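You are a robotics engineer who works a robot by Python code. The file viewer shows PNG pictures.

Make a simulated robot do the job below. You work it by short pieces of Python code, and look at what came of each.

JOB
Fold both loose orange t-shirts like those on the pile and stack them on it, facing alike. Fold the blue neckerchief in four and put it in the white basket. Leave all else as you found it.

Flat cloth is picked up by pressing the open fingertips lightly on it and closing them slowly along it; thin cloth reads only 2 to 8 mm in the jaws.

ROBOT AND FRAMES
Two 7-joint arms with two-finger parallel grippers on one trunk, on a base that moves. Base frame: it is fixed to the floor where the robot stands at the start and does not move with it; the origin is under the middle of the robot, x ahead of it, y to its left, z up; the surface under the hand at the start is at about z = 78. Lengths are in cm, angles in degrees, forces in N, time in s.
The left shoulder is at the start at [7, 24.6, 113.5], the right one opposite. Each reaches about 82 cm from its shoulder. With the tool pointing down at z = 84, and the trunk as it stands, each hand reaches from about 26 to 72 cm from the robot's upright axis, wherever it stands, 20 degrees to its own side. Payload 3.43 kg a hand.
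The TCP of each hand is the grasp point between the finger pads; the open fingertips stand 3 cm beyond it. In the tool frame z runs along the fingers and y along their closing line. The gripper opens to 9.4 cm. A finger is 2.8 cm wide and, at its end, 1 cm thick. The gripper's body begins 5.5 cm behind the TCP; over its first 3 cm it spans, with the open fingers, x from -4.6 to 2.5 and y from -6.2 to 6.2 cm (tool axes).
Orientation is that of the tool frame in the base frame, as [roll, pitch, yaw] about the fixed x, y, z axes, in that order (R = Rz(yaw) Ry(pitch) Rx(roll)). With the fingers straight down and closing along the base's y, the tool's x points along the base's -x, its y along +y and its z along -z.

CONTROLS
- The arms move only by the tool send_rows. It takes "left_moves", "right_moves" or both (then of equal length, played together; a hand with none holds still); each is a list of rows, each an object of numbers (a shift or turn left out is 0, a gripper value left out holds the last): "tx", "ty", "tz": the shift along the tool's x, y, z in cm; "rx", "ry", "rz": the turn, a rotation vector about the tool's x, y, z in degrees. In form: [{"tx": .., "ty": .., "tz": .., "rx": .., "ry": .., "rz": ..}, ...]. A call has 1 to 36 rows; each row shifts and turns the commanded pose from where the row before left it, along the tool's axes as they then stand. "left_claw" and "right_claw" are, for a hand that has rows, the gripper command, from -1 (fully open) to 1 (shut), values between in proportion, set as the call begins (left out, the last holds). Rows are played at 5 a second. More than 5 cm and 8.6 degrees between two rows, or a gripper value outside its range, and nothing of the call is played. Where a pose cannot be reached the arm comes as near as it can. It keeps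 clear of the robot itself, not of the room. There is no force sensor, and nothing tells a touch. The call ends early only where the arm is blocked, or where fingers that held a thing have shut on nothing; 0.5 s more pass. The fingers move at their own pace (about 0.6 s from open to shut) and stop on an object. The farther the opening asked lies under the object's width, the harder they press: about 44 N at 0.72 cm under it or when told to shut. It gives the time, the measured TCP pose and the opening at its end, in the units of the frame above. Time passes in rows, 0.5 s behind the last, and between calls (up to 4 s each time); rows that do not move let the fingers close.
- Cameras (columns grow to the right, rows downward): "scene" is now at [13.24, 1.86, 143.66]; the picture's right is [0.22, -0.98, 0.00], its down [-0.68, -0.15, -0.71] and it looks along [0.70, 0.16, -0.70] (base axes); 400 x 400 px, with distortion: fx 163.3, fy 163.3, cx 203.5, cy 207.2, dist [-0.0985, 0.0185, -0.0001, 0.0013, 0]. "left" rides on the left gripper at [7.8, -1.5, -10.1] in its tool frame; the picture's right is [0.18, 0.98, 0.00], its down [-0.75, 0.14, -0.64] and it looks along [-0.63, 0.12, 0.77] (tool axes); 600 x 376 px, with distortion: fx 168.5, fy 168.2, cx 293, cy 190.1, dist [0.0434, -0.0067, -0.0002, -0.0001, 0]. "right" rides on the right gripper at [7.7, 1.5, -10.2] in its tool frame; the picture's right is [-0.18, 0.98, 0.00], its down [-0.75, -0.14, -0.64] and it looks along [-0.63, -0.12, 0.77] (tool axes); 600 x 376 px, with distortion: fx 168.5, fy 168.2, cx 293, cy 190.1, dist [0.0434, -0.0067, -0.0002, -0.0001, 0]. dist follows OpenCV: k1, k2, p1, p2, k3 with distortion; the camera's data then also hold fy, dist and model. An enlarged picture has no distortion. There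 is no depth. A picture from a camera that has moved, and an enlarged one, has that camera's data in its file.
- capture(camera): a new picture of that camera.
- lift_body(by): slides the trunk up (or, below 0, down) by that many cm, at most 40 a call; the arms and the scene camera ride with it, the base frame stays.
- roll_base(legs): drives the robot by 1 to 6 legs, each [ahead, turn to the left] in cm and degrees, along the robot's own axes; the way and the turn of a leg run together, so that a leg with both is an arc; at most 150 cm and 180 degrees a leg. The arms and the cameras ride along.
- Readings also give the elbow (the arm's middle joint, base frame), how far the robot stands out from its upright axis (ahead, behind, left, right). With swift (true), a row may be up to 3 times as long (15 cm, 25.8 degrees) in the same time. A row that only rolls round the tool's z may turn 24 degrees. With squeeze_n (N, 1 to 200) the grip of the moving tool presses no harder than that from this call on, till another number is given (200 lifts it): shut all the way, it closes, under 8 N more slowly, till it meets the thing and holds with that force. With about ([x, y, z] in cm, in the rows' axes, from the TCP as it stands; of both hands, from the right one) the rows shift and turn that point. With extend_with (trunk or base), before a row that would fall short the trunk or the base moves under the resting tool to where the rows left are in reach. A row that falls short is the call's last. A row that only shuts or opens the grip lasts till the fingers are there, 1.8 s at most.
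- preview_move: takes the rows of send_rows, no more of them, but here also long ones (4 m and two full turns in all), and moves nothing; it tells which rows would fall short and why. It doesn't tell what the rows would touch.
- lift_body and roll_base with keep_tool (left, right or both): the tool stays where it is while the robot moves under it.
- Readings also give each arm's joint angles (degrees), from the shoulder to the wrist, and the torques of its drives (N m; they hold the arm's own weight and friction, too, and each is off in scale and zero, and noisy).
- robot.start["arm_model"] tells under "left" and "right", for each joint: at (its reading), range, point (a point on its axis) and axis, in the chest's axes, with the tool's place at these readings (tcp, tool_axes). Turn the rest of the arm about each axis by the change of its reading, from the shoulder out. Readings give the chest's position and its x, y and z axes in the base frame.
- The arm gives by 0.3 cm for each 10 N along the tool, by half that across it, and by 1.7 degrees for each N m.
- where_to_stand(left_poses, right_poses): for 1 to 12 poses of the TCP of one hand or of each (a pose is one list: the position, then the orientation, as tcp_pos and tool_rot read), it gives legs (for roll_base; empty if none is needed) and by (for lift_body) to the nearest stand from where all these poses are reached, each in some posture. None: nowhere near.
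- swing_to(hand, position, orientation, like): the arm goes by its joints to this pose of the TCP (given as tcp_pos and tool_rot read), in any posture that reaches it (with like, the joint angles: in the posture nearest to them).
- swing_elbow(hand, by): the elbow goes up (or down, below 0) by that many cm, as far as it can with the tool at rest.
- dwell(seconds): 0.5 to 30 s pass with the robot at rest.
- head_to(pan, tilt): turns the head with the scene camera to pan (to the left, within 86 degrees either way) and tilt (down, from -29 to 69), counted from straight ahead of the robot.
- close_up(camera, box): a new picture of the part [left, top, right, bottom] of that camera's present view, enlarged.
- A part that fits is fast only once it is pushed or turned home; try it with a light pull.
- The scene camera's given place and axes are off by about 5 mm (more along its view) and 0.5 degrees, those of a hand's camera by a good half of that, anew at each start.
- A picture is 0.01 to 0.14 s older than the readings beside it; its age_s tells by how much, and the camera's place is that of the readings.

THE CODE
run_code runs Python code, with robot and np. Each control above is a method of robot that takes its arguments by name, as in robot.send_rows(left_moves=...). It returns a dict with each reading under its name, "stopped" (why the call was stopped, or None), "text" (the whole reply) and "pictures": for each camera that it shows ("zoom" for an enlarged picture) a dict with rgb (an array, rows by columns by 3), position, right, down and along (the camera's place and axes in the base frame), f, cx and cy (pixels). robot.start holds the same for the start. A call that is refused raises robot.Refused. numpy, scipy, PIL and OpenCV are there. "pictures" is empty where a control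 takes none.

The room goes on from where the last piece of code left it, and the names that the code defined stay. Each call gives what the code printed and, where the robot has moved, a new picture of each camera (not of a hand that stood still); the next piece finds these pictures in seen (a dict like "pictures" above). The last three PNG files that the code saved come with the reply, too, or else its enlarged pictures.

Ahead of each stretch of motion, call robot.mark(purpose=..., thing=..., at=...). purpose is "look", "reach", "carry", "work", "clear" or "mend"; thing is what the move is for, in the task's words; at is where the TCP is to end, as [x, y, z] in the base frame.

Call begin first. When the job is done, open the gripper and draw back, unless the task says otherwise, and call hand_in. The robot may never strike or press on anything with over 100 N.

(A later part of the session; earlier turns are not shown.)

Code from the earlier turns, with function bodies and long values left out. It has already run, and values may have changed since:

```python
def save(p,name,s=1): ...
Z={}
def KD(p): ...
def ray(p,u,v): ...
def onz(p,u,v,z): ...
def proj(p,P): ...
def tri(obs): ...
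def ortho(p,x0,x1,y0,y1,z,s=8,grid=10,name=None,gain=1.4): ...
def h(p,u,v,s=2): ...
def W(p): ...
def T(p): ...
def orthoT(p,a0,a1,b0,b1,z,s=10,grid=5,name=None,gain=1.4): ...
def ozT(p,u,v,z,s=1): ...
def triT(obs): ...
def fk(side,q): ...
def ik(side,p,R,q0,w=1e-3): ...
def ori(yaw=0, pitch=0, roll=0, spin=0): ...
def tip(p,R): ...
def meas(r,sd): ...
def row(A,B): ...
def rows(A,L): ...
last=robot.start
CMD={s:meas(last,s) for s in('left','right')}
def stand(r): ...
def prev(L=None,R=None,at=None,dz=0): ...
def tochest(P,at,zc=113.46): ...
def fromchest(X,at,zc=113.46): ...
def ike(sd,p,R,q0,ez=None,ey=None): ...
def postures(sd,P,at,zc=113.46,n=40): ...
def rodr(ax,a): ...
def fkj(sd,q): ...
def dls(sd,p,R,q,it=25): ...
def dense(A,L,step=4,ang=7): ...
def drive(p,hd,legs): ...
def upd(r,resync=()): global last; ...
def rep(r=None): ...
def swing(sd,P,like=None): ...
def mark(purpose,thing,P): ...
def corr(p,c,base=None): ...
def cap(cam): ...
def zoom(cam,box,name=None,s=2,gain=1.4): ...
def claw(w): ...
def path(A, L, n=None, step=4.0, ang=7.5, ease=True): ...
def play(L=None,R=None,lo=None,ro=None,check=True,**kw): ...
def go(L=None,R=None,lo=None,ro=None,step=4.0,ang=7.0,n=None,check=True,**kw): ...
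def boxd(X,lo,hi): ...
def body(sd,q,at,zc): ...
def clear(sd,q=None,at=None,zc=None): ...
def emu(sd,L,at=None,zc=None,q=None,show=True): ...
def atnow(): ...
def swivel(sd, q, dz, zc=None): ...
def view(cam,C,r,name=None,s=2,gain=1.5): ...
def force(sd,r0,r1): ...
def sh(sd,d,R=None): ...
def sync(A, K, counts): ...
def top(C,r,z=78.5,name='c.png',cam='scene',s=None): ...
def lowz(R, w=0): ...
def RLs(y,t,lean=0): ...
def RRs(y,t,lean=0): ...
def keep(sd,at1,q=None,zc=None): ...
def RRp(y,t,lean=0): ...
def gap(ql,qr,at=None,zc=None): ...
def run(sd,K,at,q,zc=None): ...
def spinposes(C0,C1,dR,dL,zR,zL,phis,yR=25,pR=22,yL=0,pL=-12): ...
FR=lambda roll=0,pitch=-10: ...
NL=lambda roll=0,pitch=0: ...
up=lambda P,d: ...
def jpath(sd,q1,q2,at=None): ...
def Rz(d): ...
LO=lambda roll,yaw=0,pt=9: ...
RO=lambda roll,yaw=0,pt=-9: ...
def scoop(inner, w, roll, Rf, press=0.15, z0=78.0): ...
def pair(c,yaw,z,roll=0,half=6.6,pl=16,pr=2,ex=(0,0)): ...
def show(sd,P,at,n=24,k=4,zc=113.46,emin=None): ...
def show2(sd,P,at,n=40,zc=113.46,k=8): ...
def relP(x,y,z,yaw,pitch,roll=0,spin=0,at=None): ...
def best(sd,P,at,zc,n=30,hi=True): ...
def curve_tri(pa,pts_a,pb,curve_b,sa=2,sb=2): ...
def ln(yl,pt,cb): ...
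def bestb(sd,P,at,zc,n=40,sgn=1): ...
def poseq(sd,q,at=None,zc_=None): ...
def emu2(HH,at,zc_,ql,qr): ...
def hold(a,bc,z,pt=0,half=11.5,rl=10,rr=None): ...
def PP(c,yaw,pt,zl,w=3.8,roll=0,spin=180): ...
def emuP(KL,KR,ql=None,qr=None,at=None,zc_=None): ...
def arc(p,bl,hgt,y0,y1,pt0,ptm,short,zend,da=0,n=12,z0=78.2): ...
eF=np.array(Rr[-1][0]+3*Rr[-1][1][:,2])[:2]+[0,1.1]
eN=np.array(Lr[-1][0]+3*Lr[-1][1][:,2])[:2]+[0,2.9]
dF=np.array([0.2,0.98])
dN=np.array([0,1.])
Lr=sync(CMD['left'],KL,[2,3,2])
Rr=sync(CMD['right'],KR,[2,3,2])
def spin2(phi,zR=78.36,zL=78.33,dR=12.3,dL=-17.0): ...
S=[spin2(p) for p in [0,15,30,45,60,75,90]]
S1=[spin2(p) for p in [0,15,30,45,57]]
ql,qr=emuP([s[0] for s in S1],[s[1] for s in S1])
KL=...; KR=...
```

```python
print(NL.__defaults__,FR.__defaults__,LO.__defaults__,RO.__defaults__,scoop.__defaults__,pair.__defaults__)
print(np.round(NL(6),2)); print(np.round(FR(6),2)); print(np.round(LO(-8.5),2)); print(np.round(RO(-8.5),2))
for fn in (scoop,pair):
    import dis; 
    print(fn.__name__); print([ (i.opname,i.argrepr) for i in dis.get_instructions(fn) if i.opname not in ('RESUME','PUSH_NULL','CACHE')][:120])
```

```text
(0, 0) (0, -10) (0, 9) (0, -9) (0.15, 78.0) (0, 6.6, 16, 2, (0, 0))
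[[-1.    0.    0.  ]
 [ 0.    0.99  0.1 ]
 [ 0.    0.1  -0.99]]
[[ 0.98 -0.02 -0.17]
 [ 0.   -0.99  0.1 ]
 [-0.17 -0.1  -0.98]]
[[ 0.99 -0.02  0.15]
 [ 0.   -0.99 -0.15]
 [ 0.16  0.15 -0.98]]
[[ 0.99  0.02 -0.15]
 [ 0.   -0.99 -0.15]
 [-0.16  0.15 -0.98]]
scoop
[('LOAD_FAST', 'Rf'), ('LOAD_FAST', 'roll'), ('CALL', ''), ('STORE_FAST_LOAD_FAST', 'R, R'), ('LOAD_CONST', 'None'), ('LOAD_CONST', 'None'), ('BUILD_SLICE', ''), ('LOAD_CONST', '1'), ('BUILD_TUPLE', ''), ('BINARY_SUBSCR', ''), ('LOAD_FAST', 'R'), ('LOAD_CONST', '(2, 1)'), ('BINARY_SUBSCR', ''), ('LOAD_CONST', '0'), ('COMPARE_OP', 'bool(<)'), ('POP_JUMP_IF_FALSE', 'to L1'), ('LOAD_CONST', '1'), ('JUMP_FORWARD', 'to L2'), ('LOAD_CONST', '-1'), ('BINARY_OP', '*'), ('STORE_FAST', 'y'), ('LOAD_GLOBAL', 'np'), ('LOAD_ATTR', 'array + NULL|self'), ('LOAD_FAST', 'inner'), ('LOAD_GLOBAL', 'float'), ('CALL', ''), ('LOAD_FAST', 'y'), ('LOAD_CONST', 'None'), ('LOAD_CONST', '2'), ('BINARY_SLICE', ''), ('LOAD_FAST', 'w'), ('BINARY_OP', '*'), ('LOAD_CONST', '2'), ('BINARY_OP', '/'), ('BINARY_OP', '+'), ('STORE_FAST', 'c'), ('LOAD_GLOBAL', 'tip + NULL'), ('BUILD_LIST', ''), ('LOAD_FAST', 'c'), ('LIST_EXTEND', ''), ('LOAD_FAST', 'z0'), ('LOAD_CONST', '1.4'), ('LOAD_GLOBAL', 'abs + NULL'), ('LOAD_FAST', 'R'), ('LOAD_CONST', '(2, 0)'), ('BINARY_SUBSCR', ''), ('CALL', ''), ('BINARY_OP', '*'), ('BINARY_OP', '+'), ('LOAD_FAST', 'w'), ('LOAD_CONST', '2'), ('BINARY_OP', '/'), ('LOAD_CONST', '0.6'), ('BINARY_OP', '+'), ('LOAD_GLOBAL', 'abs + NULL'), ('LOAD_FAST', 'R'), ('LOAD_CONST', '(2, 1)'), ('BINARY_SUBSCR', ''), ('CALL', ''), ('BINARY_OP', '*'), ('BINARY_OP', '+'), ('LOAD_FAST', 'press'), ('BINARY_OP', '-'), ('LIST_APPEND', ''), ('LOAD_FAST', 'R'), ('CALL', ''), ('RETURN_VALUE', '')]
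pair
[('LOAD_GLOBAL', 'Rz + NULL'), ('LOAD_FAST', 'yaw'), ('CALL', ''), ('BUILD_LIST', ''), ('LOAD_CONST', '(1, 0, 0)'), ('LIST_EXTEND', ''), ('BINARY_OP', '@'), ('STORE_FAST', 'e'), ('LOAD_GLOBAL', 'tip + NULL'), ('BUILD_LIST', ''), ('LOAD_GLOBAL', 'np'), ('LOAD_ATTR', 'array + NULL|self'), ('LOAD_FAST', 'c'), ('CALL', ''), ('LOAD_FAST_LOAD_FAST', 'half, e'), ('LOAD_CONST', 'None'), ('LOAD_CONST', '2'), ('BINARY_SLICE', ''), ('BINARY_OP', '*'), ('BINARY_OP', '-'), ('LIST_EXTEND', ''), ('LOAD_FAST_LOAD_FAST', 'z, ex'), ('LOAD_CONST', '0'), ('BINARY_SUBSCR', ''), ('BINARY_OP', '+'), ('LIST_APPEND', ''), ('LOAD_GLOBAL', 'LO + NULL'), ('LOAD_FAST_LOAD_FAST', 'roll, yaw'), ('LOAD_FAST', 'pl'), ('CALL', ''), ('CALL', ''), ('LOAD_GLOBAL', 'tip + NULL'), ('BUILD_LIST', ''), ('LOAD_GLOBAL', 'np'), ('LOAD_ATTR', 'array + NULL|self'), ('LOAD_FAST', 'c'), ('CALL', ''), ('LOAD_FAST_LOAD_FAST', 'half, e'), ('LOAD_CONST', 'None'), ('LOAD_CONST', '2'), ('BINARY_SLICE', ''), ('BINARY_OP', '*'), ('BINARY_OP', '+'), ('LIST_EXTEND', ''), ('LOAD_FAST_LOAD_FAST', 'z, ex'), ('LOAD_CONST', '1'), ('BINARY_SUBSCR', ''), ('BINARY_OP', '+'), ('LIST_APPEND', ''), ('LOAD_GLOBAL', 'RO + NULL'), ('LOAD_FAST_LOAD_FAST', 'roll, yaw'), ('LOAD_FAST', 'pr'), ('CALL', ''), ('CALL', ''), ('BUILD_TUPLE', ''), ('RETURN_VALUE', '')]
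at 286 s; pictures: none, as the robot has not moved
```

```python
q2=swivel('right',qr,17); q2=q2[0] if isinstance(q2,tuple) else q2
S2=[spin2(p) for p in [75,90]]
a_,b_=emuP([s[0] for s in S2],[s[1] for s in S2],ql,q2)
for hd in [-6,-12]:
    at2=[25.98,10.19,hd]; print(hd)
    KL=[PP((56,20),-115,-2,85),tip([52.5,5,85],NL(3)@Rz(-20)),tip([52.5,-10.5,78.5],NL(6))]
    KR=[PP((63,-3),-60,5,85),PP((67,-7),-20,-6,84),tip([67,-10.5,78.5],FR(6))]
    emuP(KL,KR,a_,b_,at=at2)
```

```text
[59. 26. 78.] [102.  47.  53. 132.  55.  78. -12.] | [67. -2. 79.] [136. -19.  20. 114. 136.  31. 128.] gap 9.6 shelf 16.3 11.8 wall 15.5 [0.0, 0.0]
[60. 27. 78.] [105.  47.  50. 132.  55.  77. -26.] | [60. -2. 79.] [139. -19.  27. 123. 130.  32. 154.] gap 8.8 shelf 16.2 15.8 wall 15.5 [0.0, 0.0]
-6
[56. 20. 85.] [109.  43.  60. 139.  63.  85. -41.] | [63. -3. 85.] [142.   1.  32. 123. 120.  39. 114.] gap 8.8 shelf 12.2 12.3 wall 13.8 [1.0, 0.0]
[52.  5. 85.] [105.   9.  70. 123.  70.  84. -68.] | [67. -7. 84.] [130.  19.  32. 112. 116.  53.  53.] gap 7.1 shelf 7.9 7.2 wall 4.6 [0.0, 0.0]
[ 52. -10.  78.] [  83.  -20.   74.   81.   58.   97. -101.] | [ 67. -10.  78.] [119.  26.  31. 106. 113.  53.  25.] gap 5.9 shelf 12.5 9.4 wall 1.0 [0.0, 0.0]
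-12
[56. 20. 85.] [ 98.  51.  68. 139.  57.  97. -45.] | [63. -3. 85.] [139.  -2.  37. 118. 120.  42. 110.] gap 7.0 shelf 9.3 12.3 wall 13.1 [2.5, 0.0]
[52.  5. 85.] [ 97.  18.  74. 128.  61.  93. -66.] | [67. -7. 84.] [126.  13.  37. 105. 116.  57.  49.] gap 7.1 shelf 4.6 7.2 wall 4.8 [0.0, 0.0]
[ 52. -10.  78.] [ 89. -15.  70.  87.  65.  91. -94.] | [ 67. -10.  78.] [115.  19.  36.  99. 114.  57.  21.] gap 5.1 shelf 9.4 10.0 wall 1.4 [0.0, 0.0]
at 286 s; pictures: none, as the robot has not moved
```

```python
P0=spin2(0)
mark('reach','second orange t-shirt (press on the strip)',P0[1])
KL=[up(P0[0],2.6),up(P0[0],0.8),P0[0]]; KR=[up(P0[1],2.8),up(P0[1],0.9),P0[1]]
play(sync(CMD['left'],KL,[3,2,2]),sync(CMD['right'],KR,[3,2,2]),lo=9.4,ro=9.4); rep()
Z['a']=zoom('left',[130,30,470,250],'a.png',s=2,gain=1.8); Z['b']=zoom('right',[130,30,470,250],'b.png',s=2,gain=2.0)
```

```text
l tip [56.18 10.16 78.55] d [-0.14 -0.03  0.12] ang 0.3 op 9.35 q [ 83.  21.  72. 123.  40.  94.  78.] elb [ 61.  42. 109.] tq [13.61, -0.11, 4.93, 3.34]
r tip [85.48 10.24 78.66] d [-0.11  0.03  0.15] ang 0.1 op 9.4 q [85.  4. 74. 58. 66. 83. 31.] elb [ 62. -14. 110.] tq [18.29, -1.21, 5.71, -1.85]
t 288.2 stand (array([25.98, 10.19]), np.float64(-0.09999999999999964)) zc 113.16 out [68.0, 27.0, 39.0, 31.0] stopped None
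at 290 s; pictures: scene, right, left, a.png, b.png
```

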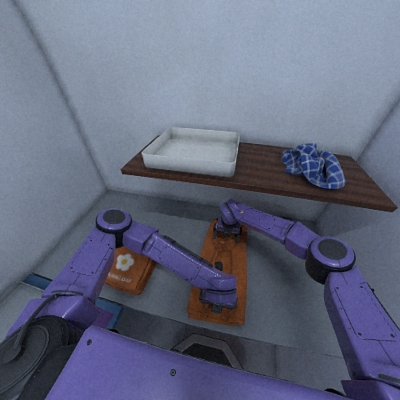

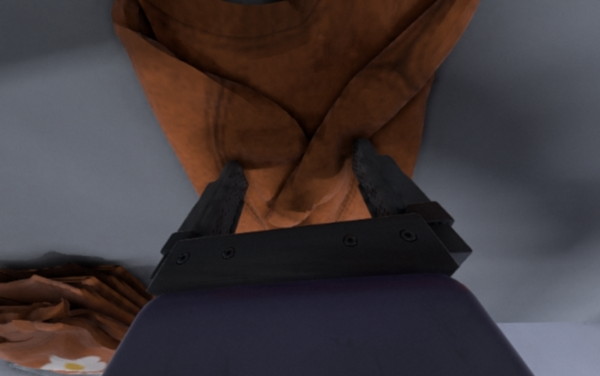

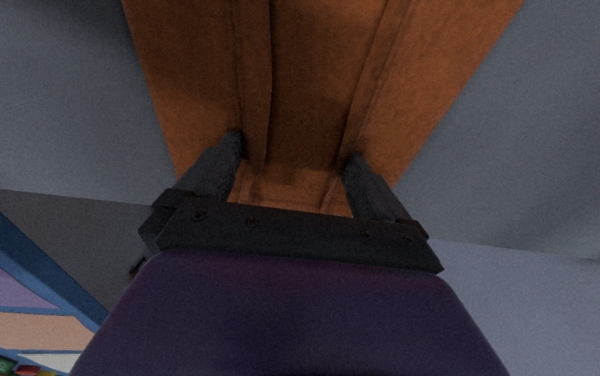

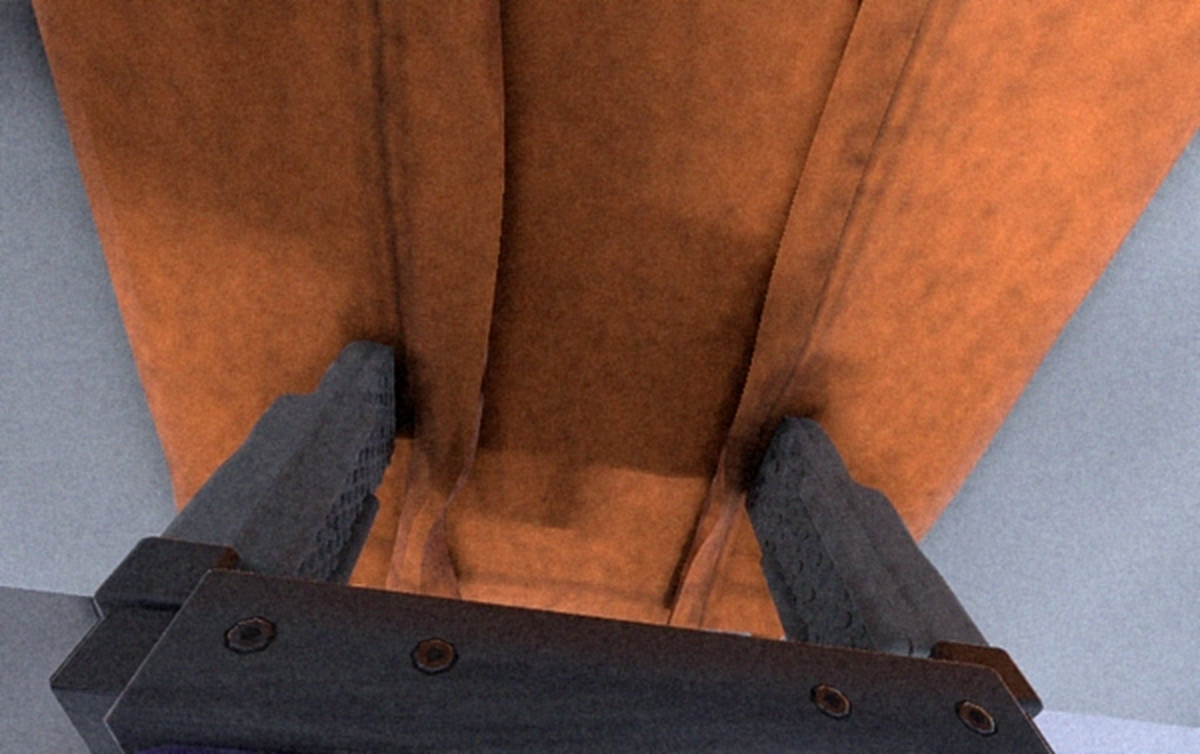

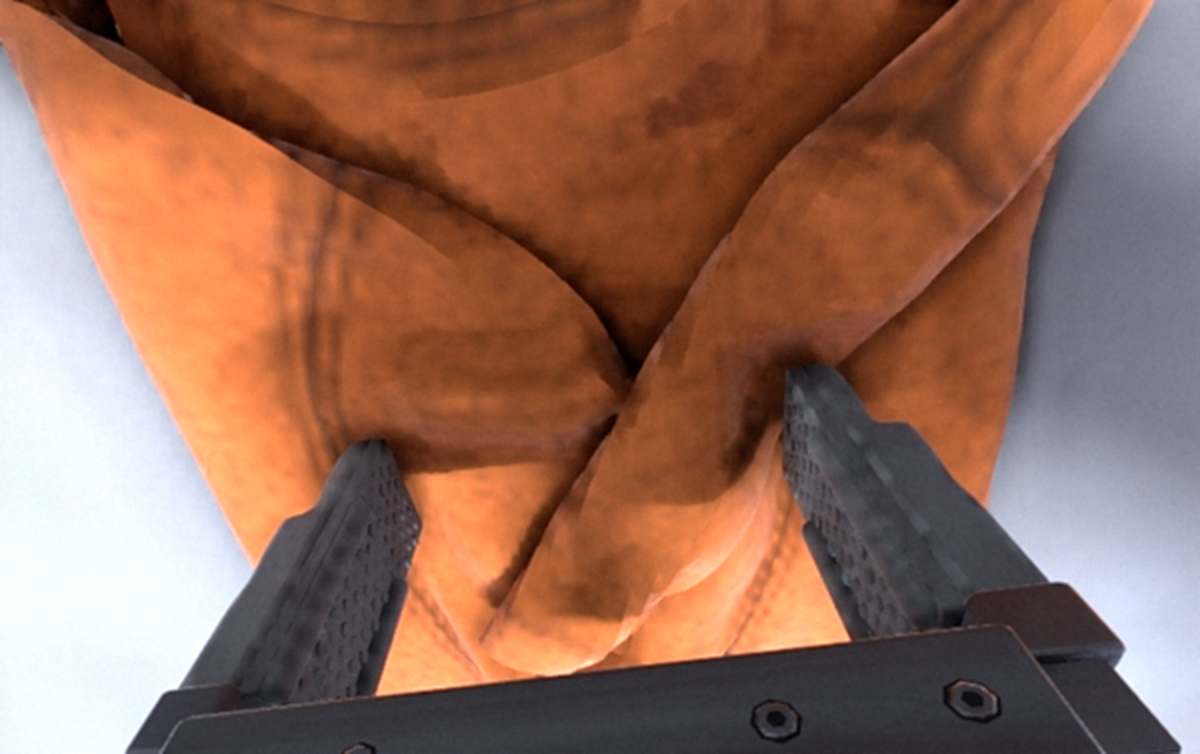

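```python
S1=[spin2(p,78.25,78.24) for p in np.linspace(0,57,13)]
mark('work','second orange t-shirt (turn the strip)',spin2(90)[1])
play([s[0] for s in S1],[s[1] for s in S1]); rep()
top([70,10],30,78.5,'c.png')
Z['b']=zoom('right',[130,0,470,250],'b.png',s=2,gain=2.0)
```

```text
l tip [59.25 23.54 78.46] d [-0.16 -0.09  0.19] ang 0.3 op 9.35 q [ 96.  45.  58. 130.  53.  80.   8.] elb [ 55.  53. 114.] tq [12.28, 0.34, 3.61, 1.31]
r tip [75.2  -0.94 78.75] d [-0.17  0.01  0.2 ] ang 0.4 op 9.4 q [ 88.  28.  71.  98.  46.  94. 103.] elb [ 60. -26. 111.] tq [16.18, 0.02, 6.63, -0.68]
t 293.1 stand (array([25.98, 10.19]), np.float64(-0.09999999999999964)) zc 113.62 out [55.0, 27.0, 51.0, 43.0] stopped None
at 295 s; pictures: scene, right, left, c.png, b.png
```

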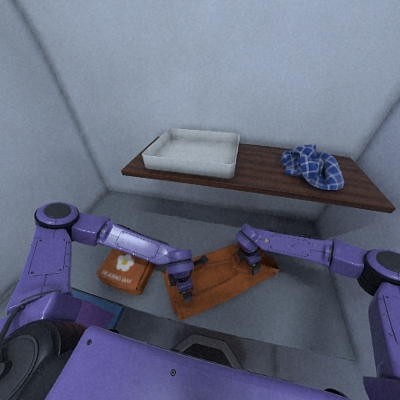

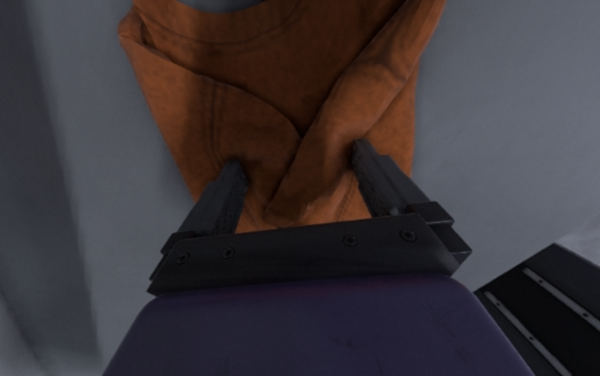

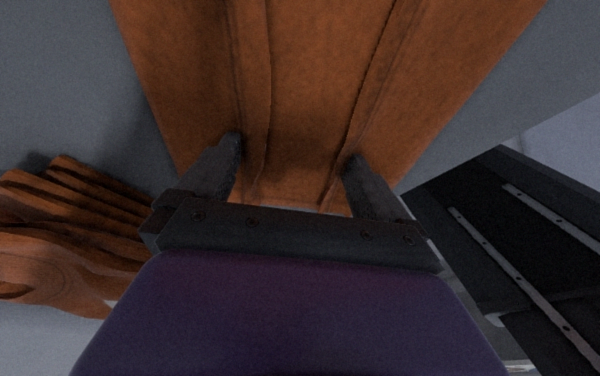

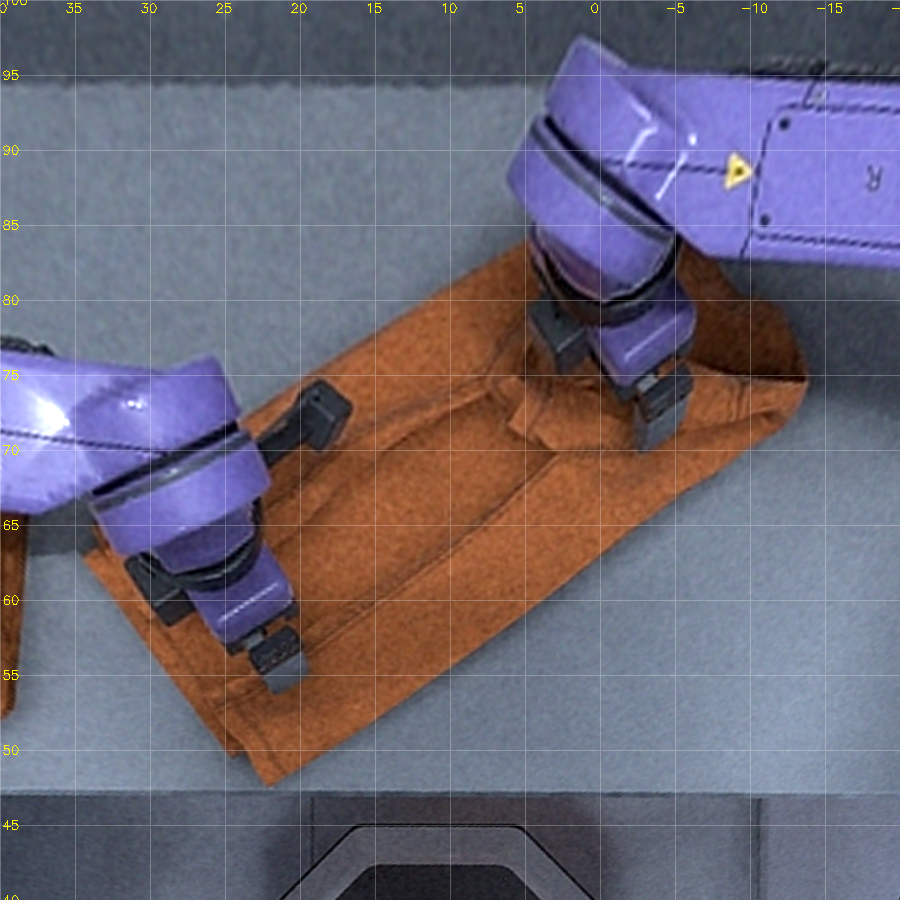

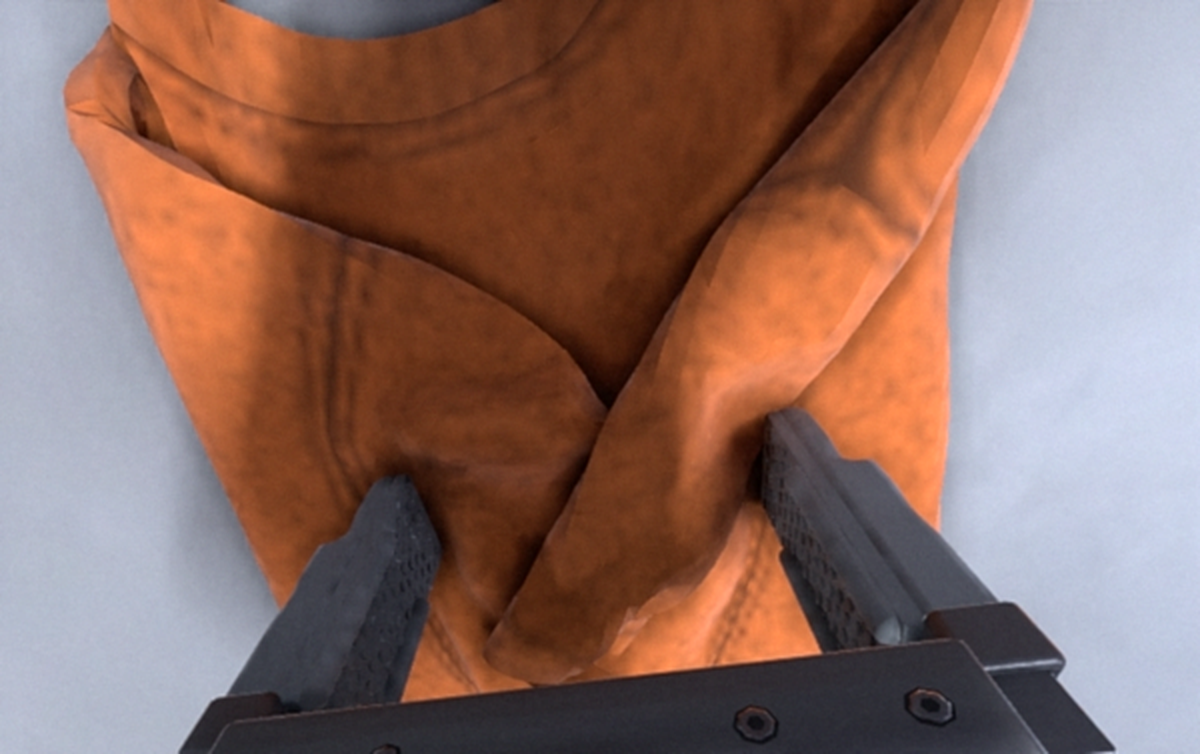

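```python
qr=np.array(last['right_joint angles'])
q2=swivel('right',qr,16); q2=q2[0] if isinstance(q2,tuple) else q2
print(np.round(q2),clear('right',q2))
r=robot.swing_elbow(hand='right',by=16); upd(r); rep()
S2=[spin2(p,78.25,78.24) for p in np.linspace(57,90,10)[1:]]
emuP([s[0] for s in S2[2::3]],[s[1] for s in S2[2::3]])
play([s[0] for s in S2],[s[1] for s in S2]); rep()
top([62,10],30,78.5,'c.png')
```

```text
[124.  -5.  25.  98. 114.  43. 111.] {'shelf': 6.2, 'wall': 15.5, 'table': 8.0}
l tip [59.24 23.61 78.47] d [-0.17 -0.02  0.2 ] ang 0.2 op 9.35 q [ 96.  46.  58. 131.  53.  80.   7.] elb [ 55.  53. 114.] tq [11.81, 0.31, 3.65, 2.43]
r tip [75.22 -0.89 78.75] d [-0.15  0.05  0.2 ] ang 0.3 op 9.4 q [123.  -4.  26.  98. 112.  44. 112.] elb [ 58. -11. 127.] tq [15.87, 2.08, 1.33, -4.74]
t 300.7 stand (array([25.97, 10.19]), np.float64(-0.09999999999999964)) zc 113.48 out [55.0, 27.0, 51.0, 31.0] stopped None
[59. 25. 78.] [ 99.  46.  56. 131.  54.  79.  -5.] | [70. -2. 79.] [128.  -7.  24. 108. 113.  41. 129.] gap 9.9 shelf 16.2 9.0 wall 15.5 [0.0, 0.0]
[59. 26. 78.] [101.  47.  53. 132.  54.  78. -16.] | [65. -2. 79.] [132. -10.  26. 116. 115.  38. 146.] gap 9.4 shelf 16.3 12.1 wall 15.5 [0.0, 0.0]
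[60. 27. 78.] [104.  47.  50. 132.  54.  78. -27.] | [60. -2. 79.] [135. -14.  28. 123. 118.  36. 161.] gap 8.8 shelf 16.2 15.2 wall 15.5 [0.0, 0.0]
l tip [59.58 26.94 78.51] d [-0.12 -0.06  0.17] ang 0.4 op 9.35 q [104.  47.  50. 132.  55.  77. -26.] elb [ 54.  54. 117.] tq [12.14, 0.05, 3.62, 2.26]
r tip [59.5  -2.29 78.8 ] d [-0.22  0.02  0.16] ang 0.4 op 9.39 q [136. -14.  29. 123. 118.  36. 162.] elb [ 54.  -6. 131.] tq [10.74, 3.37, 0.62, -2.0]
t 303.5 stand (array([25.98, 10.19]), np.float64(-0.09999999999999964)) zc 113.51 out [40.0, 27.0, 52.0, 31.0] stopped None
at 304 s; pictures: scene, right, left, c.png
```

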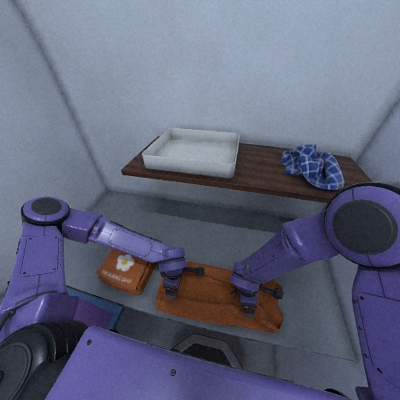

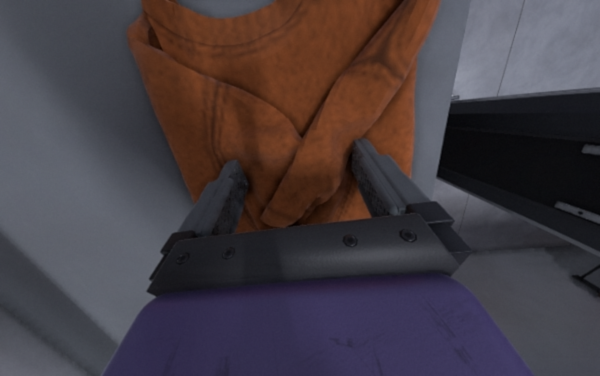

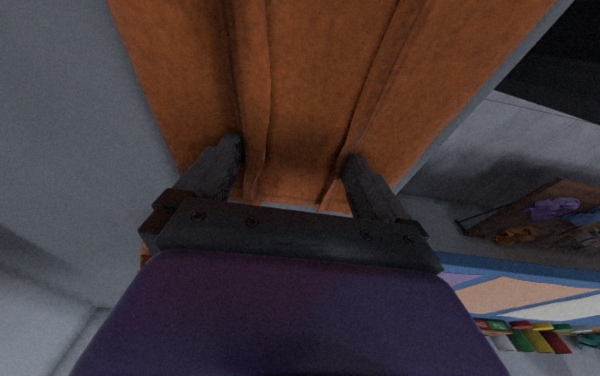

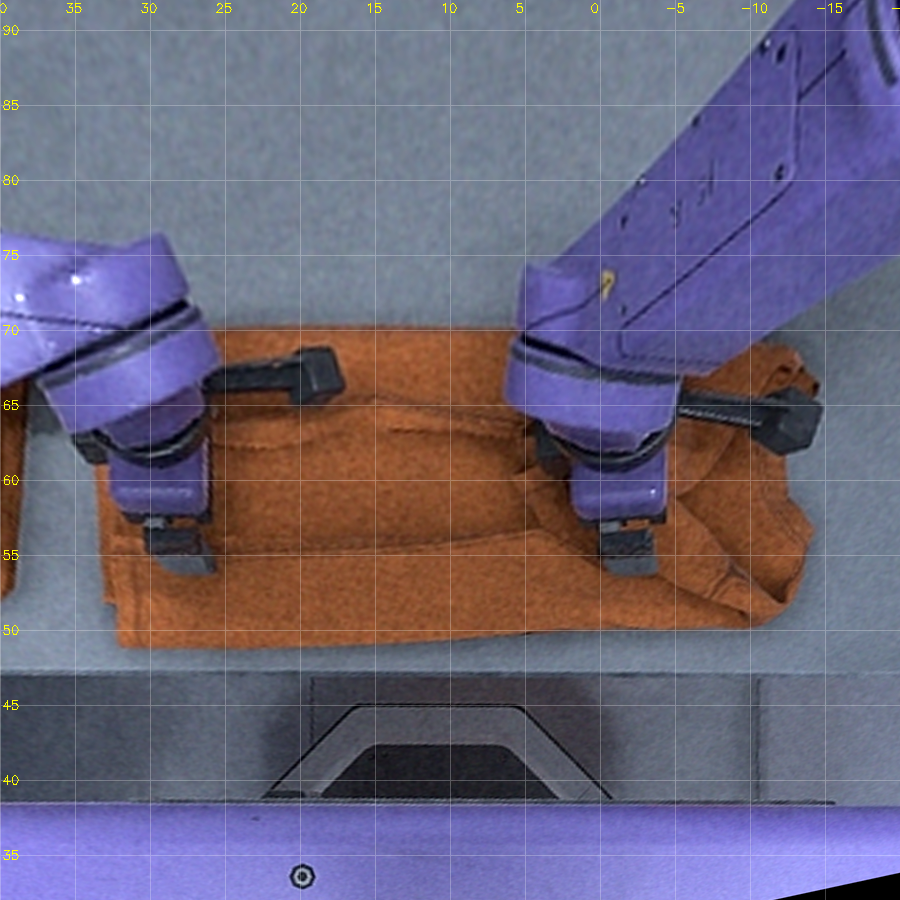

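```python
KL=[up(CMD['left'],2.5),PP((58.5,24),-100,-4,85,6)]; KR=[up(CMD['right'],2.5),PP((62.5,1),-72,8,85,6)]
emuP(KL,KR)
mark('reach','second orange t-shirt (shoulders)',tip([67,-10.5,78.5],FR(6)))
play(sync(CMD['left'],KL,[1,3]),sync(CMD['right'],KR,[1,3]))
print(clear('right',np.array(last['right_joint angles']),[25.98,10.19,-12]))
r=robot.roll_base(legs=[[0,-12]]); upd(r,['left','right']); rep()
top([60,-8],13,78.6,'c.png')
pr=cap('right'); orthoT(pr,47,73,-21,5,78.7,34,5,'b.png',2.0)
Z['a']=zoom('right',[130,0,470,230],'a.png',s=2,gain=2.0)
```

```text
[60. 27. 81.] [108.  48.  51. 134.  57.  80. -28.] | [60. -2. 81.] [139. -10.  31. 125. 119.  40. 158.] gap 8.8 shelf 16.1 15.3 wall 15.5 [0.0, 0.0]
[58. 24. 85.] [112.  44.  56. 137.  63.  83. -35.] | [62.  1. 85.] [142.   0.  35. 124. 116.  43. 137.] gap 6.1 shelf 15.8 12.8 wall 15.5 [0.0, 0.0]
{'shelf': 14.6, 'wall': 12.4, 'table': 14.8}
l tip [60.49 16.93 85.11] d [0. 0. 0.] ang 0.0 op 9.35 q [113.  44.  56. 137.  63.  83. -35.] elb [ 63.  46. 121.] tq [13.67, 0.69, 4.95, 0.81]
r tip [59.68 -6.34 85.32] d [0. 0. 0.] ang 0.0 op 9.4 q [142.  -0.  35. 124. 117.  43. 137.] elb [ 47. -18. 135.] tq [11.85, 2.92, 1.9, -4.43]
t 306.3 stand (array([25.9 , 10.05]), np.float64(-12.2)) zc 113.55 out [43.0, 27.0, 50.0, 31.0] stopped None
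at 306 s; pictures: scene, right, left, c.png, b.png, a.png
```

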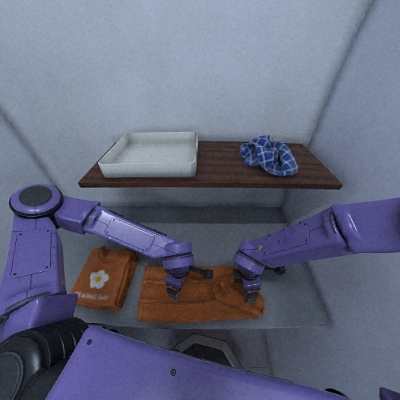

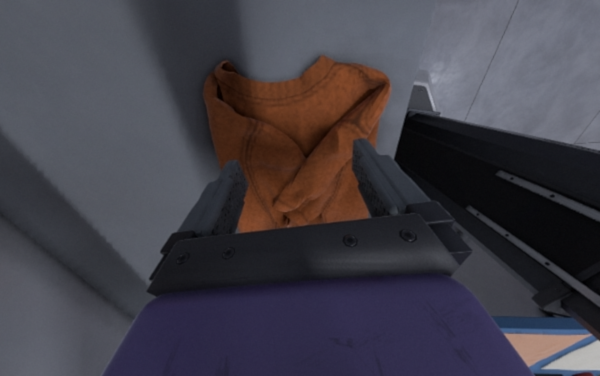

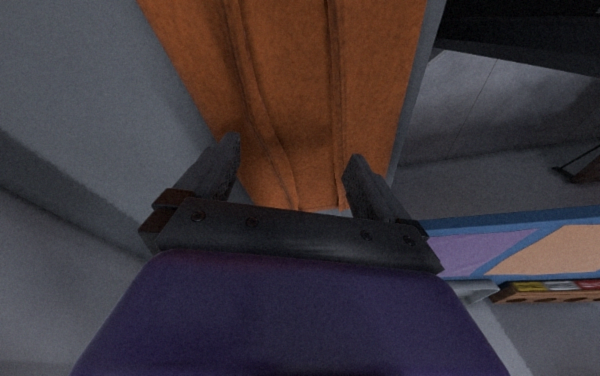

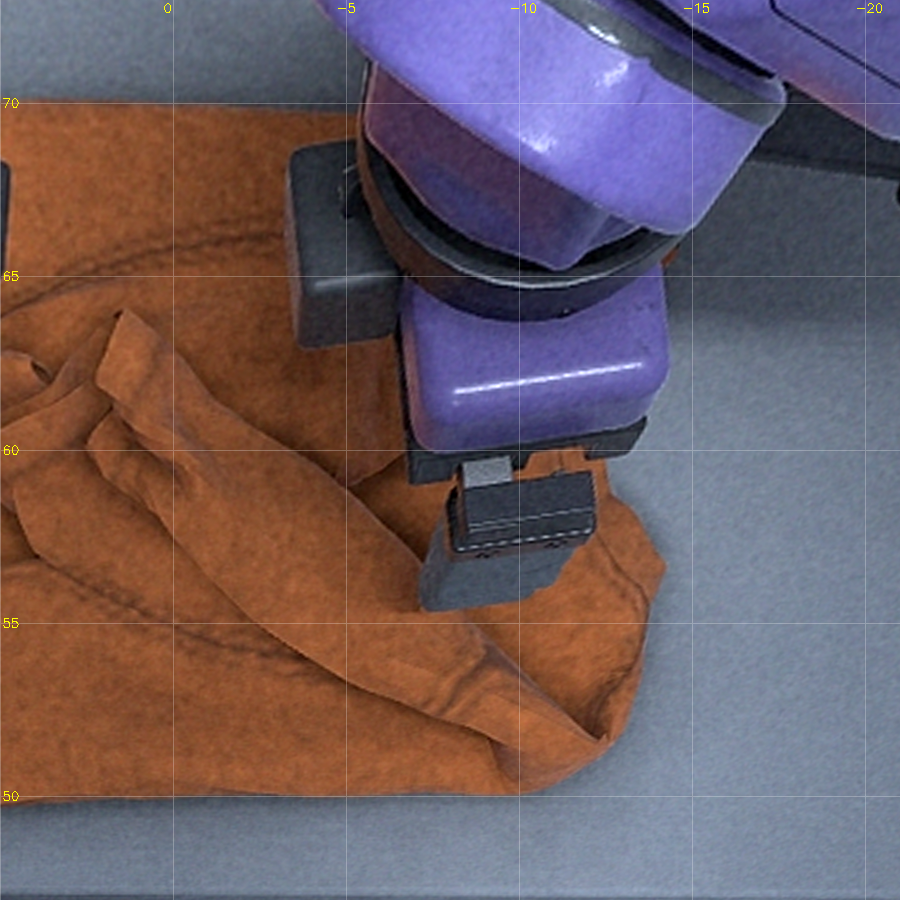

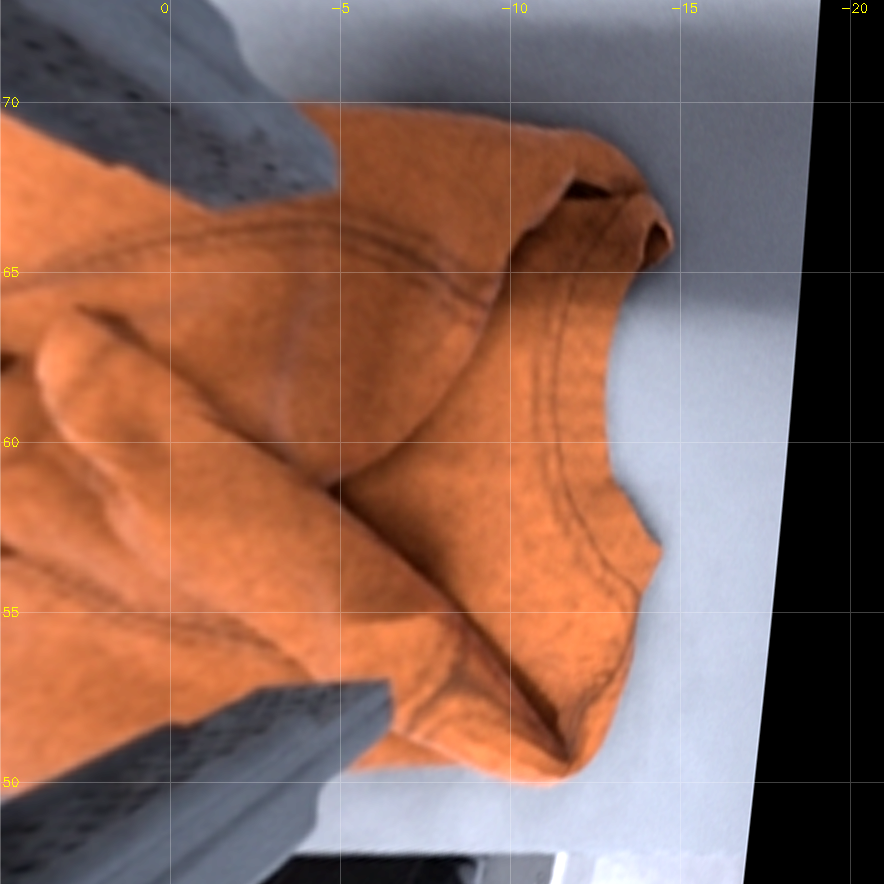

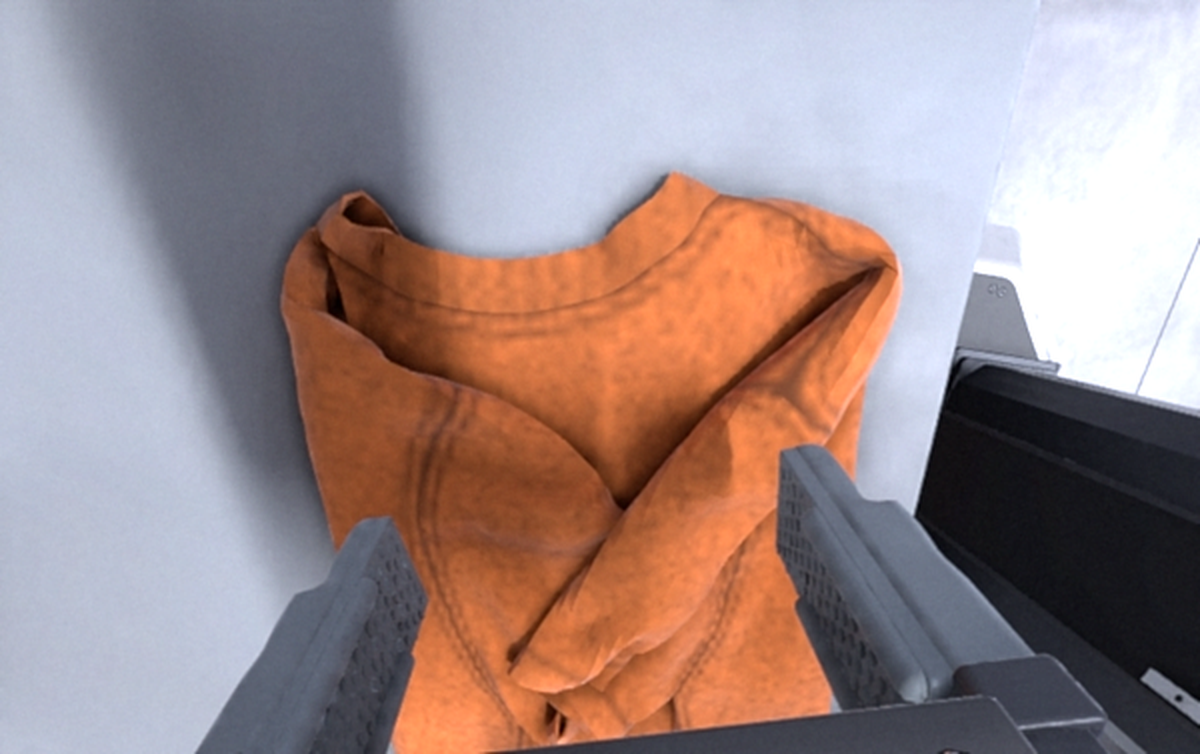

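```python
iN=np.array([52.0,-8.5]); iF=np.array([67.6,-9.5])
gN=scoop(iN,5.4,7,NL); gF=scoop(iF,5.6,4.5,FR)
KL=[tip([56,8,85],ori(-145,0,0,180)),tip([52.3,-3,84],NL(4)@Rz(-8)),up(gN,3),gN]
KR=[PP((65,-7,),-55,0,85,6),PP((68,-9),-20,-8,83.5,6),up(gF,3),gF]
ql,qr=emuP(KL[:2],KR[:2])
for dz in [0,3,5]:
    q2=swivel('right',qr,dz) if dz else qr; q2=q2[0] if isinstance(q2,tuple) else q2
    print(dz,np.round(q2)); emuP(KL[2:],KR[2:],ql,q2)
q2=swivel('right',np.array(last['right_joint angles']),3); q2=q2[0] if isinstance(q2,tuple) else q2
print('up first',np.round(q2)); emuP(KL,KR,None,q2);
```

```text
[56.  8. 85.] [108.  26.  64. 132.  68.  78. -53.] | [65. -7. 85.] [132.  11.  35. 114. 113.  48.  96.] gap 5.4 shelf 6.3 9.8 wall 5.8 [0.0, 0.0]
[52. -3. 84.] [104.  -1.  69. 111.  76.  81. -76.] | [68. -9. 84.] [121.  17.  39. 101. 113.  62.  44.] gap 7.0 shelf 7.0 6.5 wall 2.7 [0.0, 0.0]
0 [121.  17.  39. 101. 113.  62.  44.]
[ 52. -11.  81.] [ 99. -19.  67.  86.  80.  85. -93.] | [ 68. -12.  81.] [117.  22.  38.  99. 111.  63.  19.] gap 5.3 shelf 10.3 8.3 wall 0.1 [0.0, 0.0]
[ 52. -11.  78.] [ 94. -19.  65.  84.  76.  84. -92.] | [ 68. -12.  78.] [113.  21.  37.  97. 110.  60.  20.] gap 5.7 shelf 10.3 9.8 wall 0.5 [0.0, 0.0]
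3 [127.   8.  30. 101. 130.  54.  37.]
[ 52. -11.  81.] [ 99. -19.  67.  86.  80.  85. -93.] | [ 68. -12.  81.] [122.  15.  30.  99. 125.  56.  14.] gap 5.5 shelf 10.3 8.0 wall 3.3 [0.0, 0.0]
[ 52. -11.  78.] [ 94. -19.  65.  84.  76.  84. -92.] | [ 68. -12.  78.] [118.  14.  29.  97. 124.  53.  15.] gap 6.0 shelf 10.3 9.3 wall 3.7 [0.0, 0.0]
5 [132.  -2.  22. 101. 151.  49.  26.]
[ 52. -11.  81.] [ 99. -19.  67.  86.  80.  85. -93.] | [ 68. -12.  81.] [127.   5.  21.  99. 143.  51.   5.] gap 5.5 shelf 10.3 7.7 wall 7.6 [0.0, 0.0]
[ 52. -11.  78.] [ 94. -19.  65.  84.  76.  84. -92.] | [ 68. -12.  78.] [122.   4.  21.  97. 143.  47.   6.] gap 6.0 shelf 10.3 8.9 wall 7.9 [0.0, 0.0]
up first [151. -14.  30. 124. 148.  32. 118.]
[56.  8. 85.] [108.  26.  64. 132.  68.  78. -53.] | [65. -7. 85.] [139.   0.  28. 114. 136.  38.  85.] gap 5.4 shelf 6.3 9.8 wall 11.4 [0.0, 0.0]
[52. -3. 84.] [104.  -1.  69. 111.  76.  81. -76.] | [68. -9. 84.] [126.  10.  32. 101. 127.  55.  39.] gap 7.0 shelf 7.0 6.5 wall 6.0 [0.0, 0.0]
[ 52. -11.  81.] [ 99. -19.  67.  86.  80.  85. -93.] | [ 68. -12.  81.] [121.  16.  31.  99. 122.  57.  15.] gap 5.5 shelf 10.3 8.0 wall 2.7 [0.0, 0.0]
[ 52. -11.  78.] [ 94. -19.  65.  84.  76.  84. -92.] | [ 68. -12.  78.] [117.  15.  30.  97. 122.  54.  16.] gap 6.0 shelf 10.3 9.4 wall 3.1 [0.0, 0.0]
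at 306 s; pictures: none, as the robot has not moved
```

```python
KL=[tip([56,9,85],ori(-145,0,0,180)),tip([52.3,-2,84],NL(4)@Rz(-8))]
KR=[PP((65,-6,),-58,0,85,6),PP((68,-7,),-26,-8,83.5,6)]
play(sync(CMD['left'],KL,[5,5]),sync(CMD['right'],KR,[5,5]),lo=5.4,ro=5.6); print(clear('right'))
r=robot.swing_elbow(hand='right',by=4.5); upd(r); print(last['right_joint angles'])
KL=[up(gN,3),up(gN,1.2)]; KR=[up(gF,3),up(gF,1.2)]
a_,b_=emuP(KL,KR)
if clear('right',b_)['wall']>3:
    play(sync(CMD['left'],KL,[5,2]),sync(CMD['right'],KR,[5,2])); rep()
    Z['a']=zoom('left',[200,70,400,250],'a.png',s=2,gain=1.8); Z['b']=zoom('right',[200,70,400,250],'b.png',s=2,gain=2.0)
```

```text
{'shelf': 6.6, 'wall': 3.3, 'table': 13.4}
[130.5, 0.1, 26.2, 100.6, 144.2, 49.5, 37.6]
[ 52. -11.  81.] [ 99. -19.  67.  86.  80.  85. -93.] | [ 68. -12.  81.] [125.  10.  25.  99. 135.  53.   9.] gap 5.6 shelf 10.3 7.8 wall 5.7 [0.0, 0.0]
[ 52. -11.  79.] [ 97. -20.  65.  85.  79.  83. -92.] | [ 68. -12.  80.] [122.   9.  25.  98. 135.  51.  10.] gap 5.9 shelf 10.4 8.5 wall 5.8 [0.0, 0.0]
l tip [ 51.99 -11.18  79.42] d [-0.03 -0.   -0.03] ang 0.4 op 5.4 q [ 97. -20.  65.  85.  79.  83. -92.] elb [ 61.  15. 116.] tq [14.1, 2.06, 6.59, -0.99]
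r tip [ 67.56 -12.34  79.5 ] d [-0.   -0.05 -0.06] ang 0.2 op 5.49 q [121.  12.  27.  98. 130.  52.  12.] elb [ 52. -25. 126.] tq [16.06, 0.1, 3.33, -4.55]
t 312.2 stand (array([25.9 , 10.05]), np.float64(-12.2)) zc 113.48 out [58.0, 27.0, 32.0, 36.0] stopped None
at 314 s; pictures: scene, right, left, a.png, b.png
```

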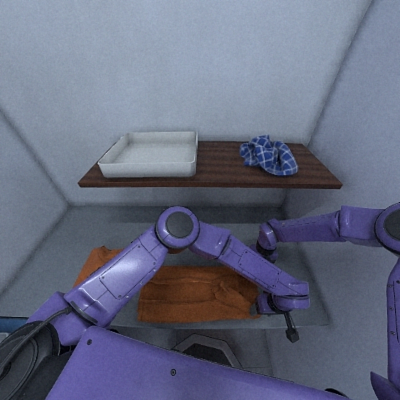

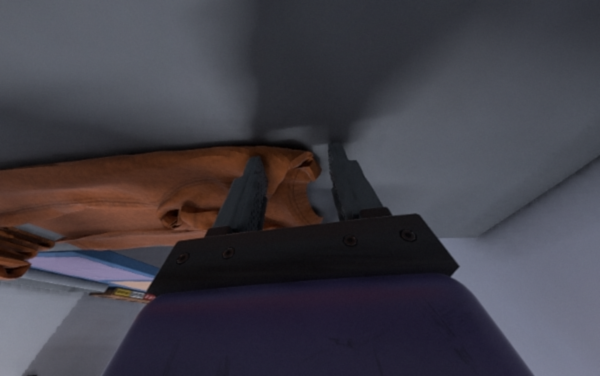

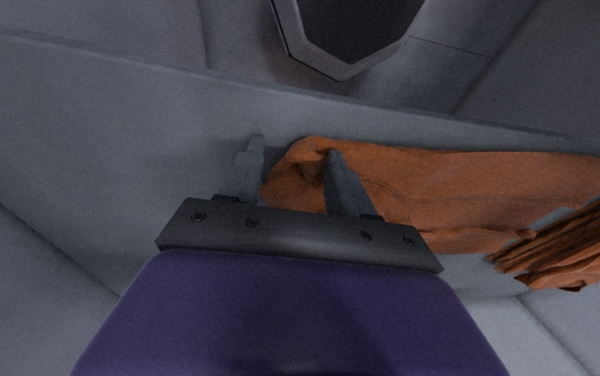

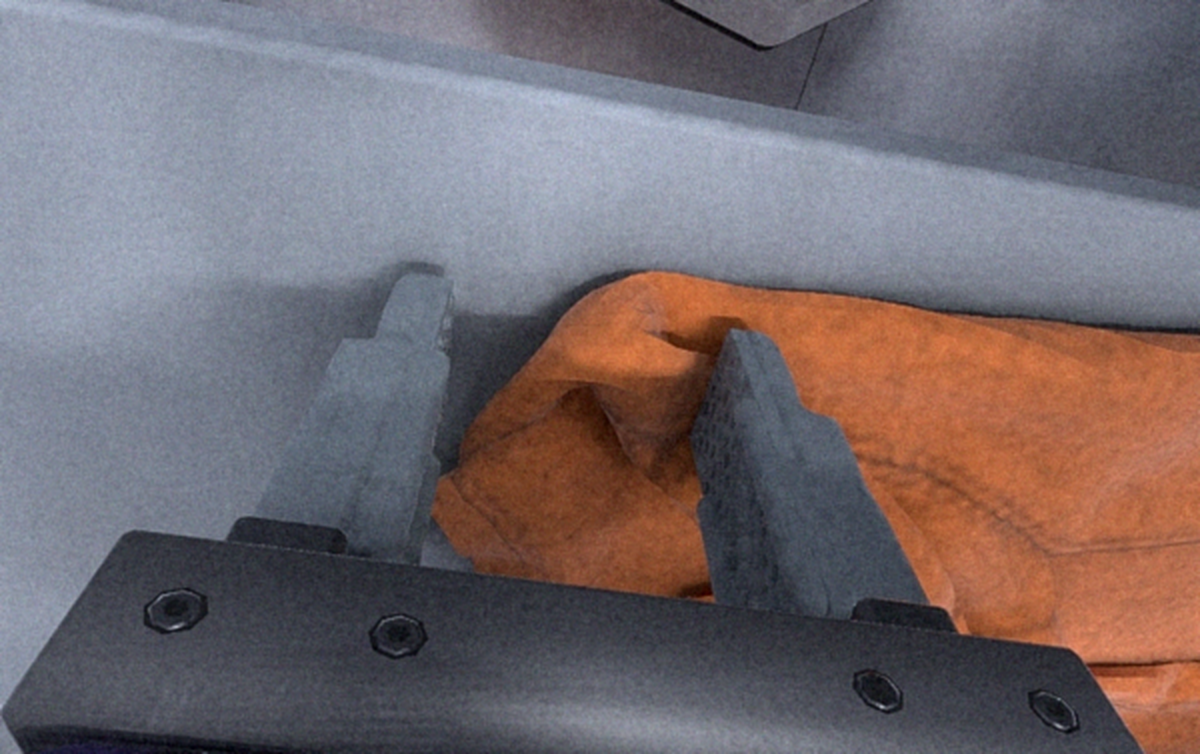

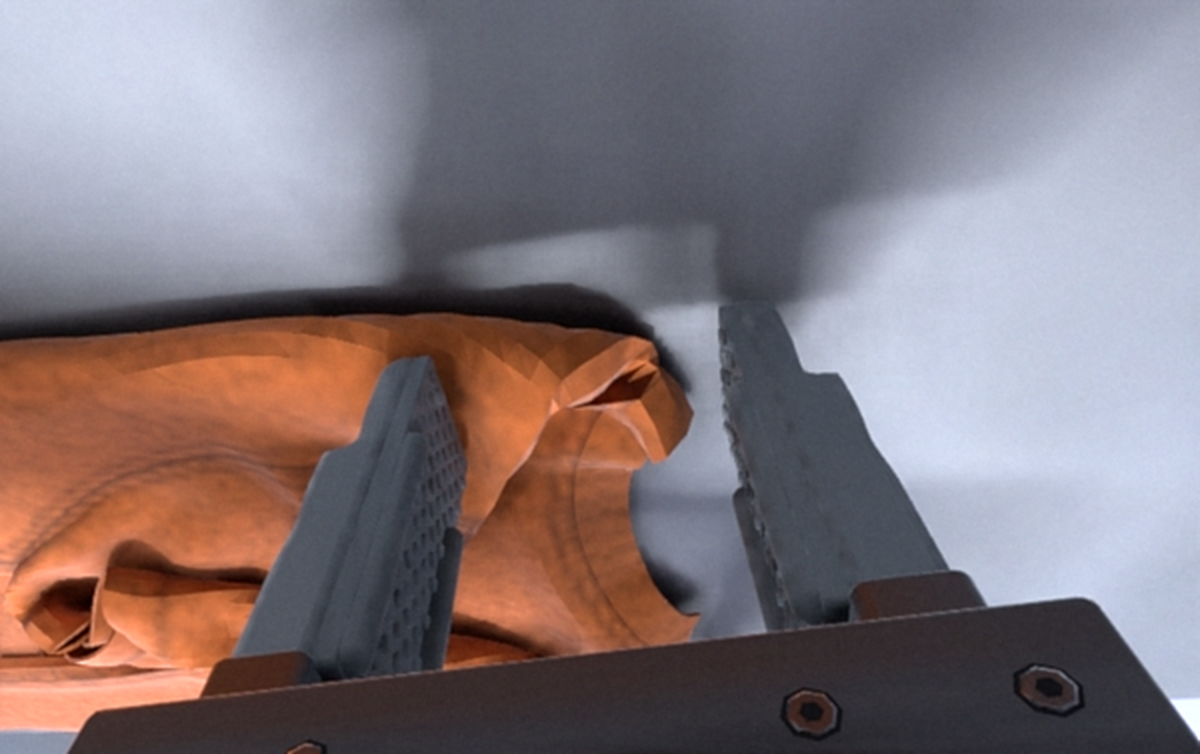

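```python
iN=np.array([52.1,-8.4]); iF=np.array([67.4,-9.4])
mark('reach','second orange t-shirt (pinch both shoulders)',scoop(iF,0.6,10,FR))
go([scoop(iN,5.4,7,NL,0.12)],[scoop(iF,5.5,4.5,FR,0.12)],n=2); rep()
go([scoop(iN,4.0,8.5,NL,0.12)],[scoop(iF,4.0,6,FR,0.12)],lo=4.0,ro=4.0,n=2,squeeze_n=25)
go([scoop(iN,2.7,10.5,NL,0.1)],[scoop(iF,2.7,8,FR,0.1)],lo=2.7,ro=2.7,n=2)
go([scoop(iN,0.9,12,NL,0.0)],[scoop(iF,0.8,10,FR,0.05)],lo=0,ro=0,n=4); rep()
Z['a']=zoom('left',[200,70,400,250],'a.png',s=2,gain=1.8); Z['b']=zoom('right',[200,70,400,250],'b.png',s=2,gain=2.0)
```

```text
l tip [ 52.06 -11.1   78.45] d [-0.05 -0.02  0.17] ang 0.4 op 5.4 q [ 96. -20.  64.  84.  78.  82. -92.] elb [ 61.  15. 115.] tq [12.06, 1.69, 4.55, 0.48]
r tip [ 67.35 -12.17  78.48] d [-0.01 -0.03  0.1 ] ang 0.0 op 5.51 q [120.  11.  26.  98. 130.  51.  13.] elb [ 52. -25. 125.] tq [15.01, -0.15, 3.27, -3.92]
t 314.9 stand (array([25.9 , 10.05]), np.float64(-12.2)) zc 113.5 out [58.0, 27.0, 32.0, 36.0] stopped None
l tip [51.99 -8.83 78.48] d [-0.12 -0.01  0.26] ang 0.4 op 0.44 q [ 95. -19.  64.  85.  76.  89. -95.] elb [ 61.  15. 114.] tq [12.73, 1.57, 4.27, -1.03]
r tip [67.33 -9.77 78.48] d [-0.07  0.02  0.12] ang 0.1 op 0.53 q [118.  14.  30.  98. 132.  50.  12.] elb [ 52. -26. 124.] tq [14.47, -0.18, 3.7, -3.88]
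t 318.2 stand (array([25.9 , 10.05]), np.float64(-12.2)) zc 113.42 out [58.0, 27.0, 32.0, 37.0] stopped None
at 318 s; pictures: scene, right, left, a.png, b.png
```

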